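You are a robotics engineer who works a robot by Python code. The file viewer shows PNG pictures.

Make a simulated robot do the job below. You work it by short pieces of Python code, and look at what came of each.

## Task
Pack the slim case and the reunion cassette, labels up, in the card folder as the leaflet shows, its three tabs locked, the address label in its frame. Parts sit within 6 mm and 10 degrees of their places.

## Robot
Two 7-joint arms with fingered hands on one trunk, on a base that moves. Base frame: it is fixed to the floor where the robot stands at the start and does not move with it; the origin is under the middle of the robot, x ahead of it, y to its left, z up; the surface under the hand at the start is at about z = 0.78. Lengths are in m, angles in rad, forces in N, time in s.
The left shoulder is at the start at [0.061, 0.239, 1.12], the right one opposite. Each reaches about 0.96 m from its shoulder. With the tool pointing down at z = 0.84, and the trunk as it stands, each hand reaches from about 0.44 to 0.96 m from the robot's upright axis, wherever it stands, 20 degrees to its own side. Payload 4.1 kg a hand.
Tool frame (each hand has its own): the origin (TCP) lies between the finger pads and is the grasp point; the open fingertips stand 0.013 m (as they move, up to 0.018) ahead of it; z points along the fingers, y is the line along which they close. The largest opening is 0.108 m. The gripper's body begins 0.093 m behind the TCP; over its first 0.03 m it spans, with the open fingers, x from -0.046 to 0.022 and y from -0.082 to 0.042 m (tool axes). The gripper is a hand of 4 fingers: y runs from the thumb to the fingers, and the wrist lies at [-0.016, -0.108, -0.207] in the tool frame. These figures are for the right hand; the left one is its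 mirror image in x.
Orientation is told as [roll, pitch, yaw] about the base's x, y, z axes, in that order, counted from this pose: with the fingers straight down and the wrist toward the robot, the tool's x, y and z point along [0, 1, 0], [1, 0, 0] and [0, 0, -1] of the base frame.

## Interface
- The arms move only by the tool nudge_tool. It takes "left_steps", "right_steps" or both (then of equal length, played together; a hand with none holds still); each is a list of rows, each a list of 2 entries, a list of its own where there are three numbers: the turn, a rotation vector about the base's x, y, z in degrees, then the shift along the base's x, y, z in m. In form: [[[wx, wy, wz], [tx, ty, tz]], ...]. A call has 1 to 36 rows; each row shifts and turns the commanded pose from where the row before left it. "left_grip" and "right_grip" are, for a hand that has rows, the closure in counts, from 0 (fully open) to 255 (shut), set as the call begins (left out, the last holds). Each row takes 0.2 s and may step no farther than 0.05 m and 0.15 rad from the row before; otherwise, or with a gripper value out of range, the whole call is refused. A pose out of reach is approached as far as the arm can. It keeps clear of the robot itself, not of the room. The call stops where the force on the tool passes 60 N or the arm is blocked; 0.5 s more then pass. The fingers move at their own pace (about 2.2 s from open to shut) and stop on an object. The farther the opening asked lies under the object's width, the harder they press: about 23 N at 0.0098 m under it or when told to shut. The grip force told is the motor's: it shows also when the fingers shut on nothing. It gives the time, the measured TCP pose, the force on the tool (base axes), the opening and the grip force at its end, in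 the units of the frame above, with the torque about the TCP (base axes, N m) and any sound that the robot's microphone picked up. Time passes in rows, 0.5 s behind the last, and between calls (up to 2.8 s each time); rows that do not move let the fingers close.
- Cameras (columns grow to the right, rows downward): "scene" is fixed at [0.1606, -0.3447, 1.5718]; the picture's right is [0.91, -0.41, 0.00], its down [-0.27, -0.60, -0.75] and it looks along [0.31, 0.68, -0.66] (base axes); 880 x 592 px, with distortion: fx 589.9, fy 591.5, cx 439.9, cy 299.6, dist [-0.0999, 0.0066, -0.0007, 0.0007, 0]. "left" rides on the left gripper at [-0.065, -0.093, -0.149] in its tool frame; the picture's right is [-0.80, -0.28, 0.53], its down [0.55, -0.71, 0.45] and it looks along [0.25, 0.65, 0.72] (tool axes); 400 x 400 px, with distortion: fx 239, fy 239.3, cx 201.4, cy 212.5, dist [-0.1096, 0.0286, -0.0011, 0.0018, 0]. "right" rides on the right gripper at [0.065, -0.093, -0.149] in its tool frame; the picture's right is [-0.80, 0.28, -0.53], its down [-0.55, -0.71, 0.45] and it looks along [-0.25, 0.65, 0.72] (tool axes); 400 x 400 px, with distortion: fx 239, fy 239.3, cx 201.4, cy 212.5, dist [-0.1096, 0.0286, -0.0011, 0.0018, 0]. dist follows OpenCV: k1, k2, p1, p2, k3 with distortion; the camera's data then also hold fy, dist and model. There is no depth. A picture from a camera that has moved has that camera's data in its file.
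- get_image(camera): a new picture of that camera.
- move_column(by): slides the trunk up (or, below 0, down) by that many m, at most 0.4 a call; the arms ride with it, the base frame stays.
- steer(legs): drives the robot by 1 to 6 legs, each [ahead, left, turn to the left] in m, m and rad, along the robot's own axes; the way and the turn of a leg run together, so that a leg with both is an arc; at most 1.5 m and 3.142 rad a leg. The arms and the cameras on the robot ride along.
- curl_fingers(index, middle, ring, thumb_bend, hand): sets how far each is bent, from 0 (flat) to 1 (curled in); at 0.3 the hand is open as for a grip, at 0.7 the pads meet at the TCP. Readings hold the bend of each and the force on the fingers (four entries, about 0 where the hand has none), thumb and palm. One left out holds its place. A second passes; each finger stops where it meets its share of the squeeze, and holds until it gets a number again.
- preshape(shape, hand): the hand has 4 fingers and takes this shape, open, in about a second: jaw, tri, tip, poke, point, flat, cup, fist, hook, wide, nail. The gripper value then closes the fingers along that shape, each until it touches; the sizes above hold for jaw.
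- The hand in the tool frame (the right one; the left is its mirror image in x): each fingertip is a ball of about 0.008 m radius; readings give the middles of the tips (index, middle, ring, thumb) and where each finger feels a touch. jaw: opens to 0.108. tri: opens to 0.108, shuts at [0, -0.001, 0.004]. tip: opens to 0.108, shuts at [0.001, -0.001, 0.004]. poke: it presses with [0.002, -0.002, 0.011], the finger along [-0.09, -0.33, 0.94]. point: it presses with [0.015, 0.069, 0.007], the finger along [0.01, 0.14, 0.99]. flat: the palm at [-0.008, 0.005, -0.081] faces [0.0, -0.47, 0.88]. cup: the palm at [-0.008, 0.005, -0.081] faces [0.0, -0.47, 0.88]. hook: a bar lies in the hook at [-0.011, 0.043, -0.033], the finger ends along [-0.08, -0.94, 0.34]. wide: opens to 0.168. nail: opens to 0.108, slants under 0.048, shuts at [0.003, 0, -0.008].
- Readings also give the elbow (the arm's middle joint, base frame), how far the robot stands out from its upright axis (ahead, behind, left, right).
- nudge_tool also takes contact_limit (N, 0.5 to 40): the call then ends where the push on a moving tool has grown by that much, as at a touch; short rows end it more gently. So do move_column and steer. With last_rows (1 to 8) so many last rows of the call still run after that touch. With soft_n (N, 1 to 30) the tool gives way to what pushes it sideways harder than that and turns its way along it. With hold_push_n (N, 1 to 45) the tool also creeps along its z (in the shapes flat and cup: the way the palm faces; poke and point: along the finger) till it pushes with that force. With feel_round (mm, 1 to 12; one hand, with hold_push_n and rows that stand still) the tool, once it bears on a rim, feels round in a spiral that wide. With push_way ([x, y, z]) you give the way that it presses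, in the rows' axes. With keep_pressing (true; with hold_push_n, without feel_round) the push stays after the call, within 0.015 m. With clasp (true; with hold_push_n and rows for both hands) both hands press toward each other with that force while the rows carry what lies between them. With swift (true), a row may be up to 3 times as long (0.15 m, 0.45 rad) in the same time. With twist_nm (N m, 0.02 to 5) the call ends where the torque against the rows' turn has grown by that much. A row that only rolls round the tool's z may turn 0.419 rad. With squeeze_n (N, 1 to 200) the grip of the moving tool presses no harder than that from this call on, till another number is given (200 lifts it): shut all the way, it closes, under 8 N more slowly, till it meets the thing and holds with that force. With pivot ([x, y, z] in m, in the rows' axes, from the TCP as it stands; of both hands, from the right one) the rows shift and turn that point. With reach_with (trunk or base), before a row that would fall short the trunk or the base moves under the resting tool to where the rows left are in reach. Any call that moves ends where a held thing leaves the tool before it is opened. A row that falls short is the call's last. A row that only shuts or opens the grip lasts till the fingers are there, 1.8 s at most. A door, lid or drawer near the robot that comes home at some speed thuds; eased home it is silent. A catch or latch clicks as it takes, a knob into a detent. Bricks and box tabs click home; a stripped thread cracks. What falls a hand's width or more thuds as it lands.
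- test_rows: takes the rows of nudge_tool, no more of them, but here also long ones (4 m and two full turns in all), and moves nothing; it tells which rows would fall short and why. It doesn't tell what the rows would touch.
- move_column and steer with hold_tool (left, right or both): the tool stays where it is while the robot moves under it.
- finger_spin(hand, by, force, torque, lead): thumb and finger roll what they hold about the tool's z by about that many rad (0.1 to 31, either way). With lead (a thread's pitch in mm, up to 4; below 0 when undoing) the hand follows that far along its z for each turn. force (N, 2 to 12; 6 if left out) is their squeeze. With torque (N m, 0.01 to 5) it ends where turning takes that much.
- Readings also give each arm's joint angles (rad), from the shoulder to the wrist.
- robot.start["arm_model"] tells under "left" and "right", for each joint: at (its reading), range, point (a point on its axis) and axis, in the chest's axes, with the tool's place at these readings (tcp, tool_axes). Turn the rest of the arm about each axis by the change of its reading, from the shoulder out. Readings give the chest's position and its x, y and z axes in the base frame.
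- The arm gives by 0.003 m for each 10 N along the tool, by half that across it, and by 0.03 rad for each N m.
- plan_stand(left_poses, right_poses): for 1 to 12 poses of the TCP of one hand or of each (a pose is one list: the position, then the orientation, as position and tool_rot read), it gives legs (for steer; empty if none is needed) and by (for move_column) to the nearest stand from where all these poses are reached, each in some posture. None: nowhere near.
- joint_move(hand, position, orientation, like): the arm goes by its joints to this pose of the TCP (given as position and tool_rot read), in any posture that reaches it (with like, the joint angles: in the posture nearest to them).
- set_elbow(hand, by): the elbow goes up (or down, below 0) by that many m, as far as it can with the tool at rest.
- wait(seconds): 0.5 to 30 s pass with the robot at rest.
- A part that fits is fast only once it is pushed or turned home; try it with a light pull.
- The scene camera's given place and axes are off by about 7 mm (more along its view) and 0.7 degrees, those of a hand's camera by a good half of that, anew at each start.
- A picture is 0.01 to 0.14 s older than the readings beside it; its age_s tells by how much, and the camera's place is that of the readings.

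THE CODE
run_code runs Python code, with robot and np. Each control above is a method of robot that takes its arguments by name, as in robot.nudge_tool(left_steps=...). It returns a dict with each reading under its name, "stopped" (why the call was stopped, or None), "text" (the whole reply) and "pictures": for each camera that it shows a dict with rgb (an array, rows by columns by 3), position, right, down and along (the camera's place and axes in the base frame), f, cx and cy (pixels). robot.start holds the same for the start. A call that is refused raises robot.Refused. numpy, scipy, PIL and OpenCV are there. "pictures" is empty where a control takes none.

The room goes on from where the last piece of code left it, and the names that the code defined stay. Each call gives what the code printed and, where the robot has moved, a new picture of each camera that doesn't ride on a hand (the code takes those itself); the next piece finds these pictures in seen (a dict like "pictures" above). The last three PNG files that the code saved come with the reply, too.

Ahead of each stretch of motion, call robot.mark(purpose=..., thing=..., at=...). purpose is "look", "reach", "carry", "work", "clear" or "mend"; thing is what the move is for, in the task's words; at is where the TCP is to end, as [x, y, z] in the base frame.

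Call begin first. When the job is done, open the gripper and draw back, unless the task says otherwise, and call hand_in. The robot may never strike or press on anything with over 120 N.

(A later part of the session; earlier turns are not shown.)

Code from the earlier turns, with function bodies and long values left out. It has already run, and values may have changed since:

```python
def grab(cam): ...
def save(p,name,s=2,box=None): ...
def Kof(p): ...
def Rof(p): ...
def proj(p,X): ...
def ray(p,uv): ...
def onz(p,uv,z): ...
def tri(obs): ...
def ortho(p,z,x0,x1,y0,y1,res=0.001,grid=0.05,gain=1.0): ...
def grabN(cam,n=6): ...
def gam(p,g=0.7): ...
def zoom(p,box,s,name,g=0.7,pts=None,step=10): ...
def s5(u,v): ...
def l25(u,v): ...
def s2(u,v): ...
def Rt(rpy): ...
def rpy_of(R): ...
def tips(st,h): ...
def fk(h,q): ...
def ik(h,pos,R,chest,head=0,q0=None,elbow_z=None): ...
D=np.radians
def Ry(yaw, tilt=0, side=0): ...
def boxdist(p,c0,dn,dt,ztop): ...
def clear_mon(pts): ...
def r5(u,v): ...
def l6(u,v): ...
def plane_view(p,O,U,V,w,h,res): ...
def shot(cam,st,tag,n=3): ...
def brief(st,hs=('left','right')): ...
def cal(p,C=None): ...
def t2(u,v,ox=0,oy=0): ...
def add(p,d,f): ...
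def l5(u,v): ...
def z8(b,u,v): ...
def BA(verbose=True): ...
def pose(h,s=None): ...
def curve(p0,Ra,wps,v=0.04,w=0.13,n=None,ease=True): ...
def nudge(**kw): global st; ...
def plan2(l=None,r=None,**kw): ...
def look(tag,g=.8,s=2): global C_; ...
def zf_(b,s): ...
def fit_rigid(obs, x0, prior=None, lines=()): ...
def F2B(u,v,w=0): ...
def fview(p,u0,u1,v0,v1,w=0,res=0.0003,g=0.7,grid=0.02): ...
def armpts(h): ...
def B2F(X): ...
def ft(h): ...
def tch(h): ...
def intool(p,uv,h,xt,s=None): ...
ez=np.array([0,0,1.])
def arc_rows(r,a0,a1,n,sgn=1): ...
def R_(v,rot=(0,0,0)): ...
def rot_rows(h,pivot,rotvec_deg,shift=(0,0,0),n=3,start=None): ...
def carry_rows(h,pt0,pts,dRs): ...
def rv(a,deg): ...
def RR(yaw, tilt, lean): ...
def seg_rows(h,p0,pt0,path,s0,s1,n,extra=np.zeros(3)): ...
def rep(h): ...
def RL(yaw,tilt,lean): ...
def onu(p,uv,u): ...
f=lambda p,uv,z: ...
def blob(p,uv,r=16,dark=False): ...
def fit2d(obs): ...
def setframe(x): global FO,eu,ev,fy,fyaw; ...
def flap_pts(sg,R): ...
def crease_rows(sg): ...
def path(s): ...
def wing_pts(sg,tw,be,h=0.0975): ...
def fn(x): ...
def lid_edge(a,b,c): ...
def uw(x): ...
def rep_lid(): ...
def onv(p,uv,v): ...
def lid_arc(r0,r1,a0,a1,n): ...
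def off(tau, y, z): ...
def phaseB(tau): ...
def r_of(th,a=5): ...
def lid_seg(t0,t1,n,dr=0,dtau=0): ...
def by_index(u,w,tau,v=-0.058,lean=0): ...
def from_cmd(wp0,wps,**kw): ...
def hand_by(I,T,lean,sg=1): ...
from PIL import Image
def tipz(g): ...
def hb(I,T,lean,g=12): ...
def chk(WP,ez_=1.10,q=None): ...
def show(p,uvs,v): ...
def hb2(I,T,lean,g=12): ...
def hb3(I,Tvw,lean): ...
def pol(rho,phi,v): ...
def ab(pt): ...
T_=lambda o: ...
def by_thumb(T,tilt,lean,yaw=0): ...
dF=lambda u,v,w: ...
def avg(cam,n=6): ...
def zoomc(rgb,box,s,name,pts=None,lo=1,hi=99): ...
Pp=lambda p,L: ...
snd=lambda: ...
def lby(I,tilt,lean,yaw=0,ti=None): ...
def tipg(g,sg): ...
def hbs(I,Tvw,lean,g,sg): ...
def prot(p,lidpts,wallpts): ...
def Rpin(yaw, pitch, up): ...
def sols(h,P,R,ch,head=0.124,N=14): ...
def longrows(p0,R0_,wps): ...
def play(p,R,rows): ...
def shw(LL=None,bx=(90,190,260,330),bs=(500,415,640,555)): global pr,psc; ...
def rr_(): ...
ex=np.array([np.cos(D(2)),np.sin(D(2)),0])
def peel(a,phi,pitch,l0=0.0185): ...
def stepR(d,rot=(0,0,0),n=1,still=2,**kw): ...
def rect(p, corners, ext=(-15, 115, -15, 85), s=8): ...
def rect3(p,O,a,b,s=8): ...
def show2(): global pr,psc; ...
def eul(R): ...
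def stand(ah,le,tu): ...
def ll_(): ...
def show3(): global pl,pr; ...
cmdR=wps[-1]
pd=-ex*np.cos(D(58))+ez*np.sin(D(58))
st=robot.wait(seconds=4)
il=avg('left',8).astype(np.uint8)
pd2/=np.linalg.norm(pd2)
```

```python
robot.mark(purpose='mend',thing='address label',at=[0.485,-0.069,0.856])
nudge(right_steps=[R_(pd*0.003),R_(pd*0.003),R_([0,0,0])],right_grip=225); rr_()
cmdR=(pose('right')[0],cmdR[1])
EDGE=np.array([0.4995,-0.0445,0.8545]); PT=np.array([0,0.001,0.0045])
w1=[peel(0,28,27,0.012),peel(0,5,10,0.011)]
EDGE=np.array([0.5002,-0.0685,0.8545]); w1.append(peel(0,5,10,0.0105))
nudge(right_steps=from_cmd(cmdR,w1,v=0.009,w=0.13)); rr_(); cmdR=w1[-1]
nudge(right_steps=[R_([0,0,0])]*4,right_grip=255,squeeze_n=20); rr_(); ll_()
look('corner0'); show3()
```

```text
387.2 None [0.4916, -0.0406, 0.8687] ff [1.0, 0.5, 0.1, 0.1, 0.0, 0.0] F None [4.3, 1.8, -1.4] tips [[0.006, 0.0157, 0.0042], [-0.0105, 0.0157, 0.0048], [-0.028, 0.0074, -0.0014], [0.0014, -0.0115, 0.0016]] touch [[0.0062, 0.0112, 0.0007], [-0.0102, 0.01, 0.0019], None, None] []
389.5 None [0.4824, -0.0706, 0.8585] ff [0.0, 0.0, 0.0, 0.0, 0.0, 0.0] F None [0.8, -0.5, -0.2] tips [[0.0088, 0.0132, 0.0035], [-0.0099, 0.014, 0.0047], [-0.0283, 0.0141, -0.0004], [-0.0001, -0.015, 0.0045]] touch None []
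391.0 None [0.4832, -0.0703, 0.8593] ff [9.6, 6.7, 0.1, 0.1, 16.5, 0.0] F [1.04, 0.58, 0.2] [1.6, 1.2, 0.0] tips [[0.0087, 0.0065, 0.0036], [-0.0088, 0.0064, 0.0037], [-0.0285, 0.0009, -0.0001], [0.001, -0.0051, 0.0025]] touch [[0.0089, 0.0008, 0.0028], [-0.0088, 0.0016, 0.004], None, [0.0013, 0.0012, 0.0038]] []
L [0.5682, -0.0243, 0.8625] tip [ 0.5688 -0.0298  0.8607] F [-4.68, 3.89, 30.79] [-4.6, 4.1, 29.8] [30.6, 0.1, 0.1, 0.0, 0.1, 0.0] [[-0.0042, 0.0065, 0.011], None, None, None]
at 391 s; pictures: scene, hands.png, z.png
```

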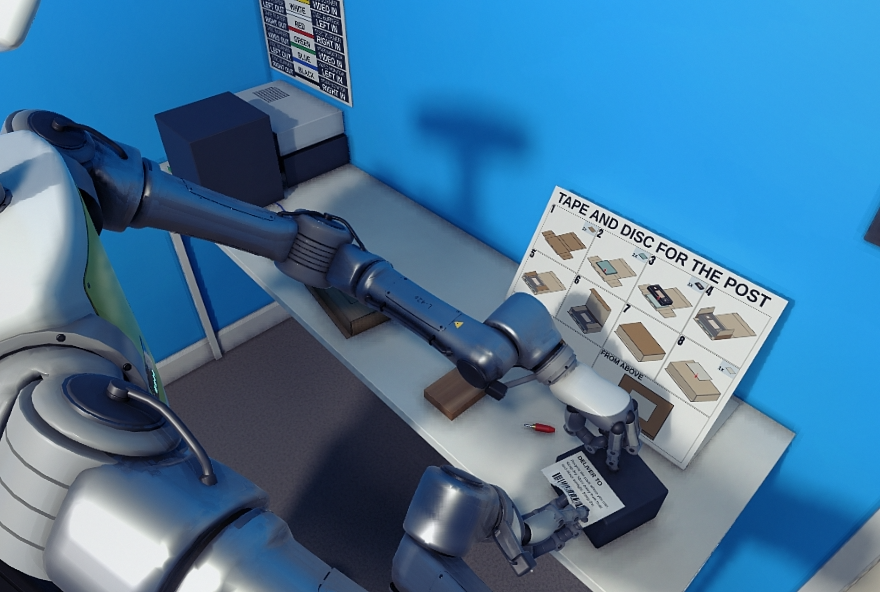

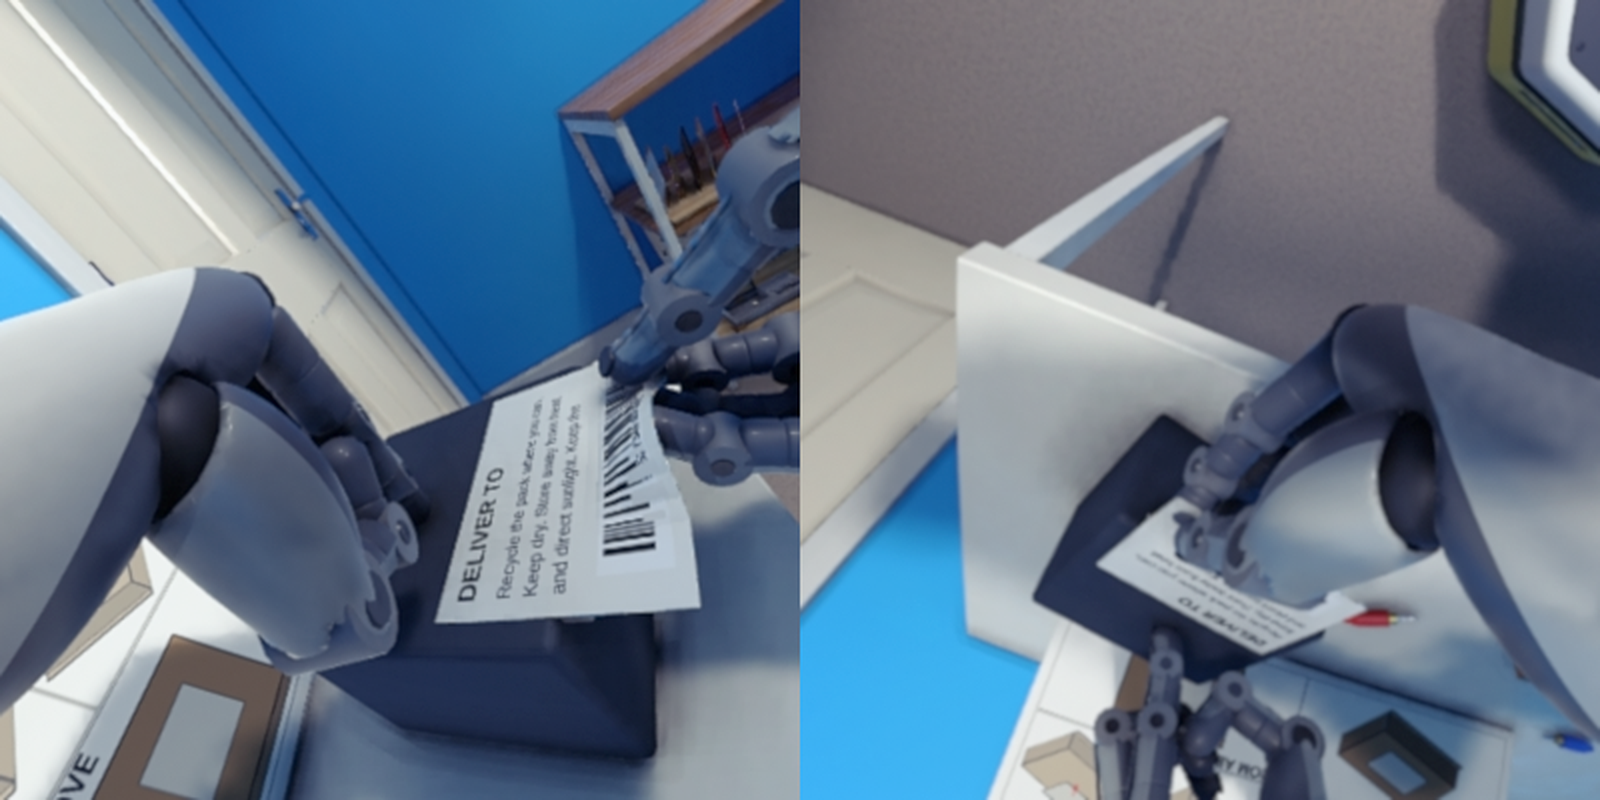

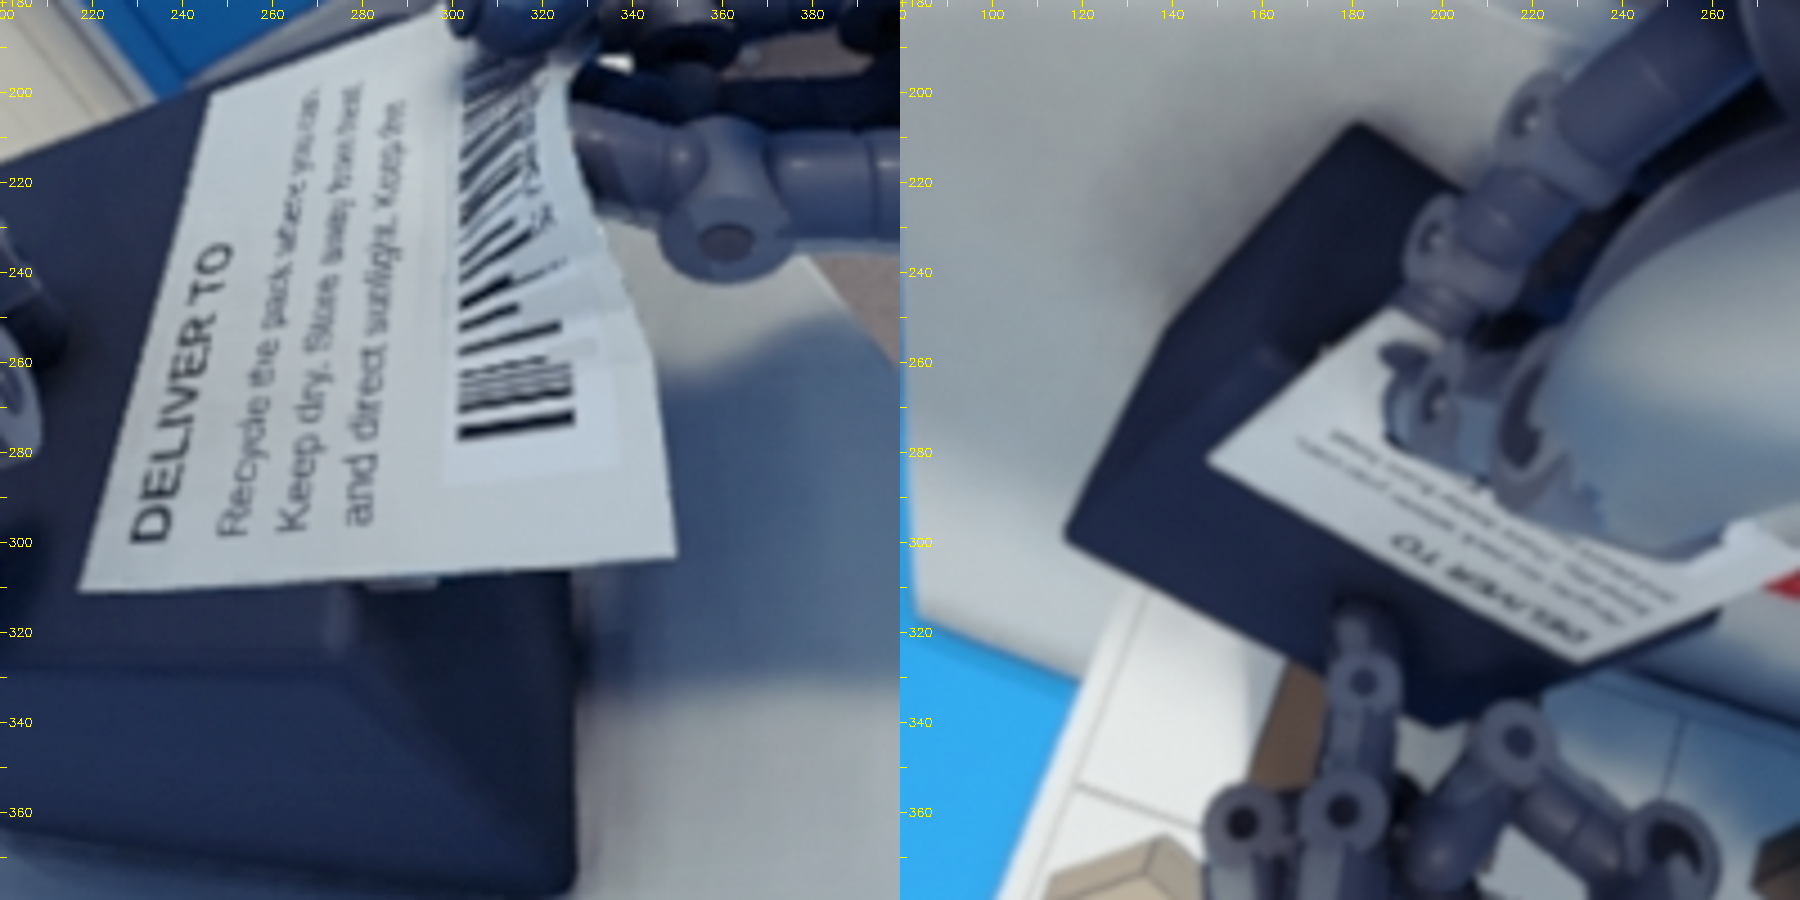

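```python
robot.mark(purpose='work',thing='address label',at=[0.47,-0.069,0.89])
PT=np.array([0,0.001,0.0035]); EDGE=np.array([0.5002,-0.0698,0.8545])
cmdR=(pose('right')[0],cmdR[1])
wps=[peel(0,34,28,0.0145),peel(0,55,45,0.016)]
nudge(right_steps=from_cmd(cmdR,wps,v=0.004,w=0.12)+[R_([0,0,0])]*2); rr_(); cmdR=wps[-1]
pd=-ex*np.cos(D(55))+ez*np.sin(D(55))
for i in range(2):
    stepR(pd*2.5,still=2); cmdR=(cmdR[0]+pd*0.0025,cmdR[1])
    if np.linalg.norm(st['right_mean force'])<3: break
ll_()
look('corner1'); show3()
```

```text
393.1 None [0.4881, -0.071, 0.8696] ff [9.7, 6.6, 0.0, 0.1, 15.6, 0.1] F [-1.1, -0.4, -0.14] [-1.0, -1.2, 0.8] tips [[0.0077, 0.0054, 0.0044], [-0.0113, 0.0057, 0.0042], [-0.0285, 0.0009, -0.0001], [0.001, -0.0051, 0.0025]] touch [[0.0071, 0.0009, 0.0025], [-0.0104, 0.0012, 0.0031], None, [0.0024, 0.0012, 0.0033]] []
394.2 None [0.4871, -0.0703, 0.8719] ff [9.7, 6.2, 0.1, 0.0, 16.2, 0.0] F [0.53, -0.42, 0.12] [0.5, -0.3, -0.5] tips [[0.0072, 0.0062, 0.004], [-0.0113, 0.0057, 0.0042], [-0.0285, 0.0009, -0.0001], [0.001, -0.0051, 0.0025]] touch [[0.0079, 0.0007, 0.0036], [-0.0115, 0.0007, 0.0029], None, [0.0021, 0.0011, 0.0028]] []
   M [0.03, -0.03, -0.04]
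L [0.5681, -0.0243, 0.8625] tip [ 0.5686 -0.03    0.86  ] F [-4.43, 3.59, 30.81] [-3.4, 4.8, 31.1] [30.6, 0.0, 0.0, 0.0, 0.0, 0.0] [[-0.0042, 0.0069, 0.0112], None, None, None]
at 394 s; pictures: scene, hands.png, z.png
```

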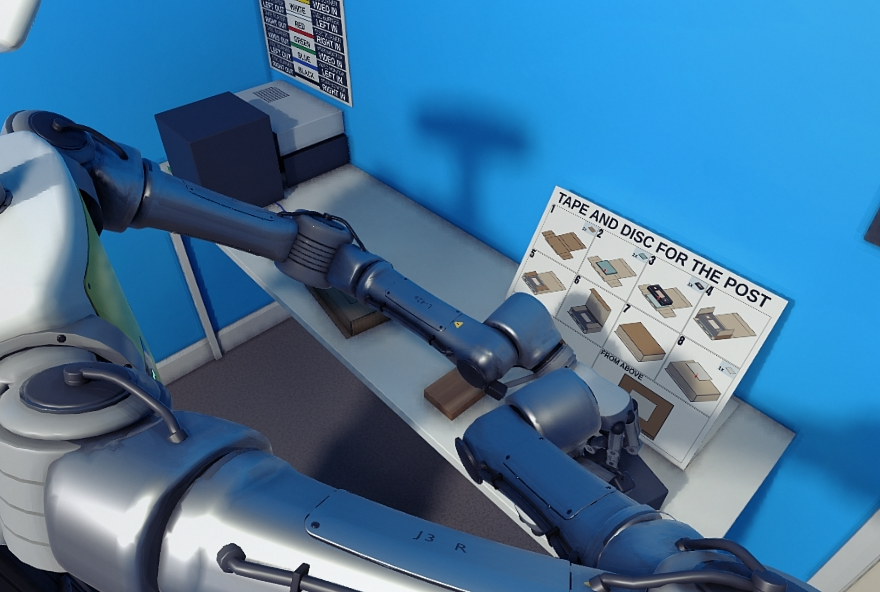

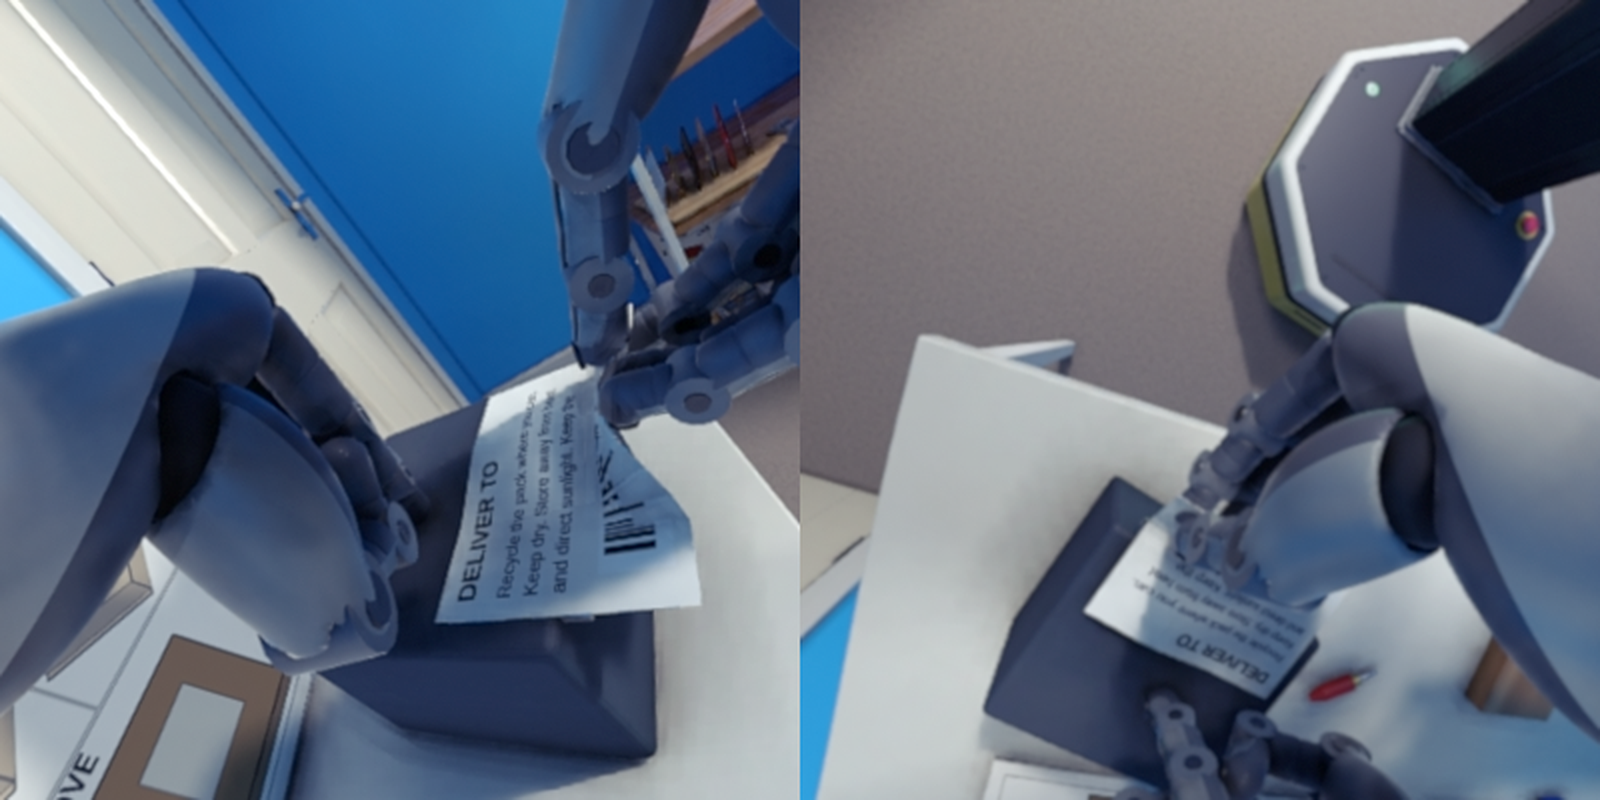

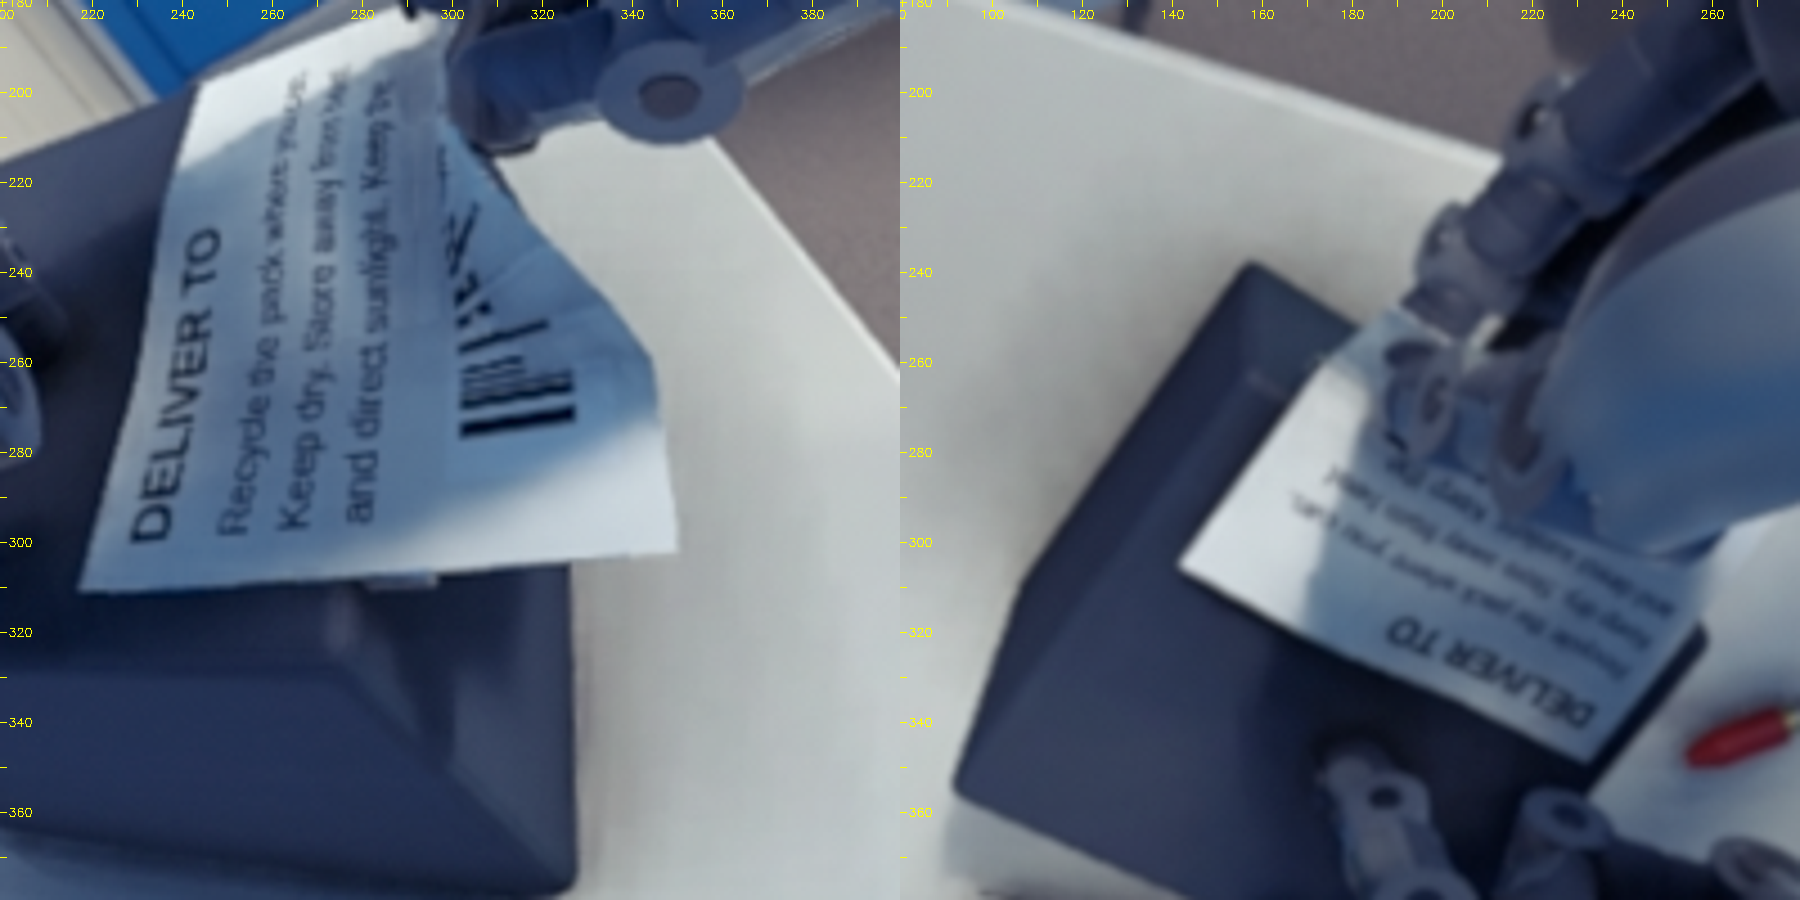

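```python
nudge(right_steps=[R_([-0.0005,0.001,0.003])]*3+[R_([0,0,0])]*2,contact_limit=6); rr_(); ll_()
look('corner2'); show3()
```

```text
395.7 None [0.4872, -0.0674, 0.881] ff [9.8, 5.7, 0.1, 0.0, 15.9, 0.0] F [0.44, -0.11, -0.02] [-0.2, -0.3, 0.4] tips [[0.0072, 0.0062, 0.004], [-0.0113, 0.0057, 0.0042], [-0.0285, 0.0009, -0.0001], [0.001, -0.0051, 0.0025]] touch [[0.0084, 0.0021, 0.0032], [-0.011, 0.0008, 0.003], None, [0.0009, 0.0018, 0.0028]] []
L [0.5684, -0.0246, 0.8626] tip [ 0.5689 -0.0297  0.8601] F [-4.1, 3.77, 30.45] [-3.5, 4.4, 30.4] [30.6, 0.0, 0.1, 0.0, 0.1, 0.0] [[-0.004, 0.0069, 0.0114], None, None, None]
at 396 s; pictures: scene, hands.png, z.png
```

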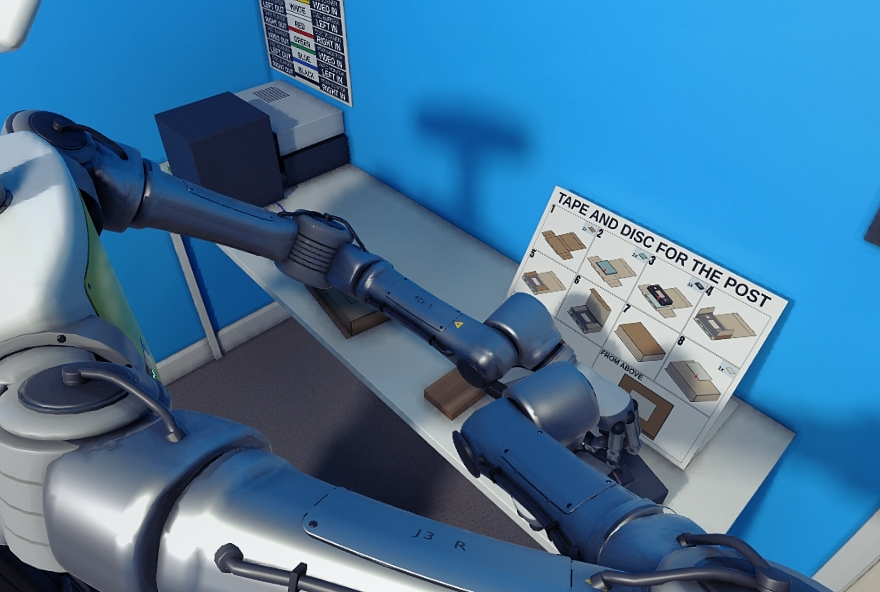

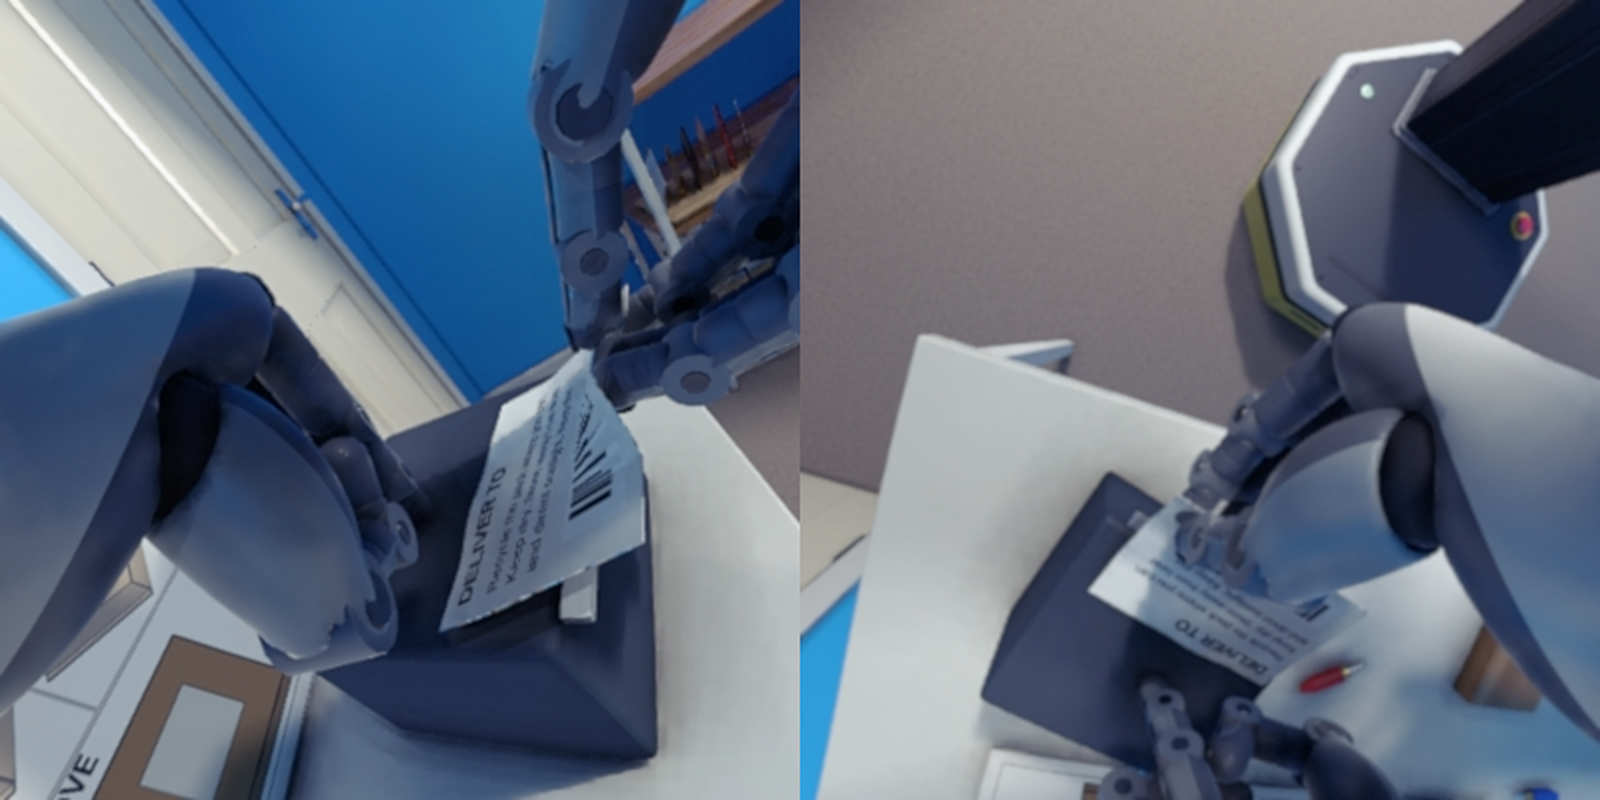

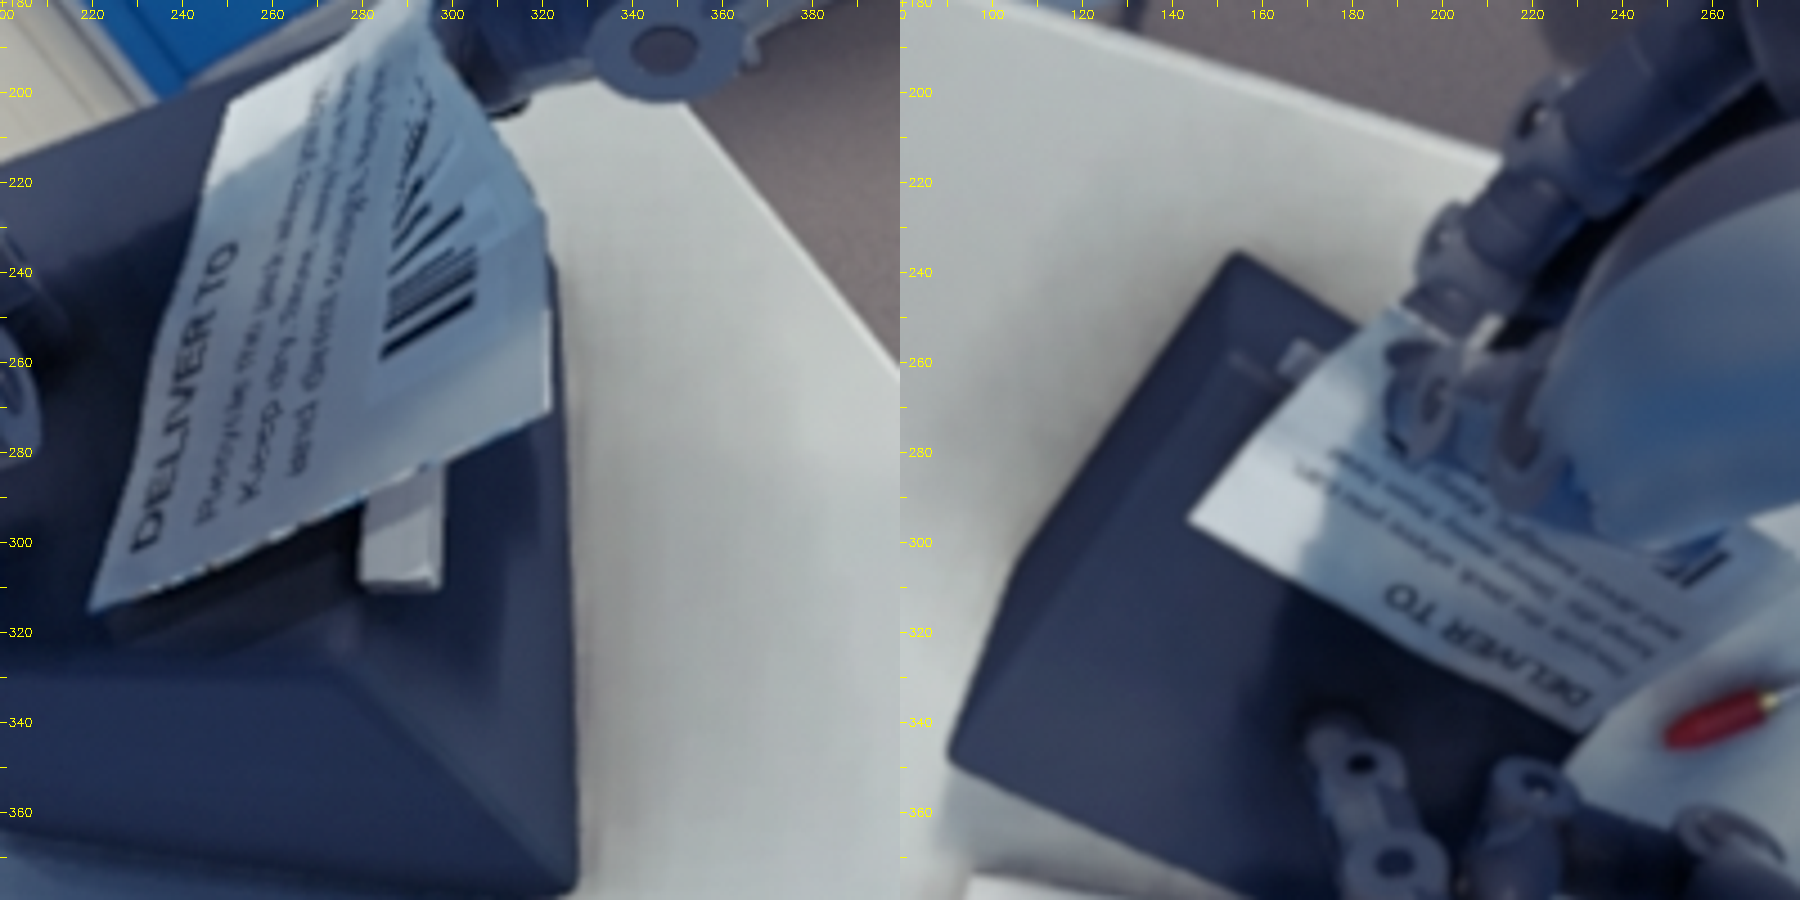

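```python
robot.mark(purpose='carry',thing='address label',at=F2B(-0.02,-0.033,0.06).tolist())
pr0,_=pose('right'); Rr=cmdR[1]
wps=[(pr0+[-0.006,0,0.014],Rpin(2,35,False)),(pr0+[-0.03,0.004,0.035],Rpin(2,20,False))]
rrows=[R_([0,0,0])]*3+curve(pr0,Rr,wps,n=6)
lrows=[R_([0.001,-0.001,0.008]),R_([0.002,0,0.014]),R_([0.002,0.006,0.018]),R_([0,0.022,0.016]),R_([-0.006,0.035,0.008]),R_([-0.01,0.04,0]),R_([-0.01,0.036,0]),R_([-0.007,0.024,0]),R_([-0.003,0.01,0])]
nudge(left_steps=lrows,right_steps=rrows); rr_(); ll_(); cmdR=wps[-1]
look('carried0')
a=zoom(C_['left']['rgb'],(200,80,400,280),4.5,None,g=0.8); b=zoom(C_['right']['rgb'],(120,180,320,380),4.5,None,g=0.9)
Image.fromarray(np.hstack([a,b])).save('z.png')
```

```text
398.7 None [0.4556, -0.0643, 0.9157] ff [9.0, 5.3, 0.0, 0.1, 14.9, 0.0] F None [0.2, -0.4, 0.3] tips [[0.0072, 0.0062, 0.004], [-0.0113, 0.0057, 0.0042], [-0.0285, 0.0009, -0.0001], [0.001, -0.0051, 0.0025]] touch [[0.0077, 0.0003, 0.0032], [-0.0099, -0.0006, 0.0031], None, [0.0015, 0.0007, 0.0032]] []
L [0.5396, 0.1482, 0.9103] tip [0.5368 0.1474 0.9068] F None [-0.6, 0.6, 0.3] [0.1, 0.0, 0.0, 0.1, 0.0, 0.0] None
at 399 s; pictures: scene, hands.png, z.png
```

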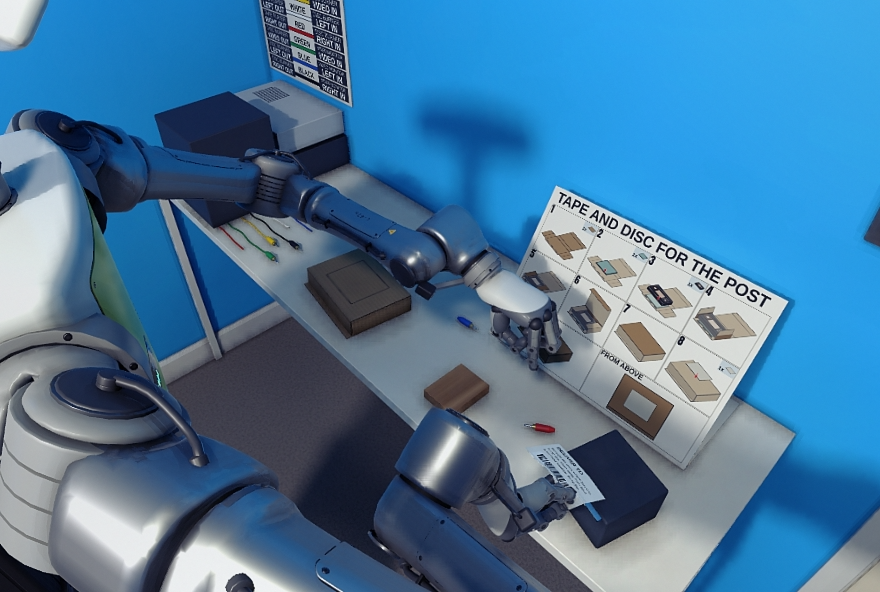

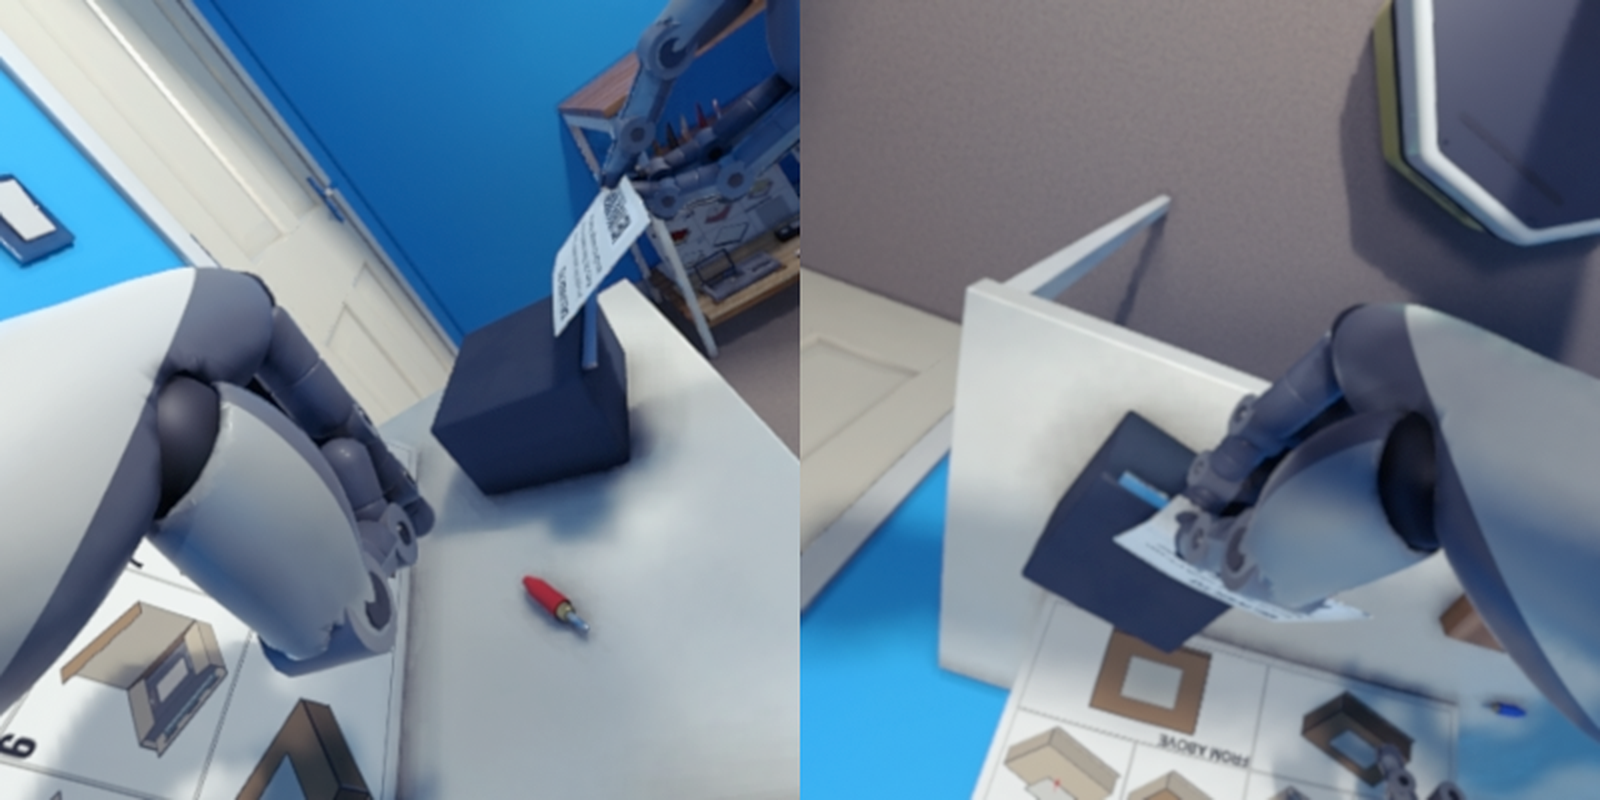

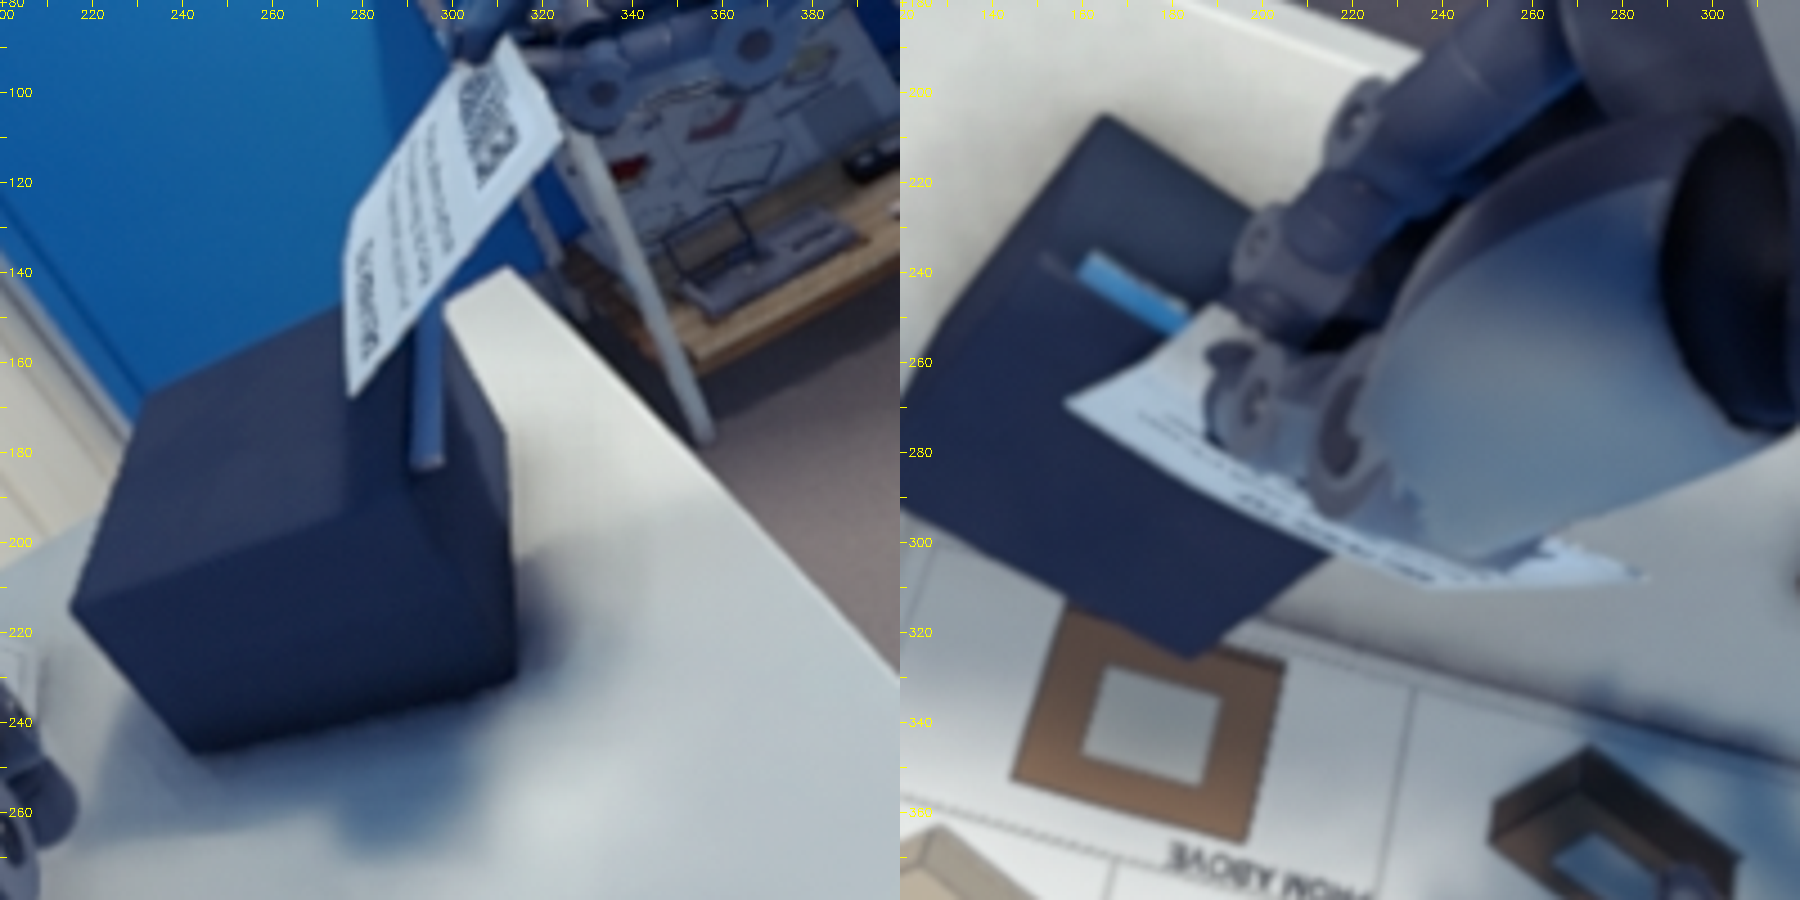

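```python
pl=cal(C_['left']); pr=cal(C_['right']); psc=cal(C_['scene'])
isc=avg('scene',8).astype(np.uint8); zoom(isc,(510,430,620,530),9,'z.png',g=0.9)
p_,R__=pose('right')
for nm,obs in [('FL',[(pl,(277.7,168)),(pr,(237,310.5))]),('NL',[(pl,(325,108.5)),(pr,(287,308))]),('FR',[(pl,(278,125.5)),(pr,(155.7,269))])]:
    X,res=tri(obs); print(nm,X.round(4),res,((X-p_)@R__*1000).round(1),proj(psc,X).round(1))
```

```text
FL [0.5048 0.0218 0.8848] [array([0.1, 0. ]), array([-0.,  0.])] [-84.3  10.9  59.7] [[557.8 445.3]]
NL [0.4423 0.0175 0.9194] [array([1.2, 0. ]), array([-0.7,  0.9])] [-82.2   0.  -11.1] [[523.  449.2]]
FR [ 0.5121 -0.0791  0.8885] [array([0.7, 0.2]), array([-0.6,  0.9])] [16.8  6.2 61.9] [[604.5 500.9]]
at 399 s; pictures: z.png
```

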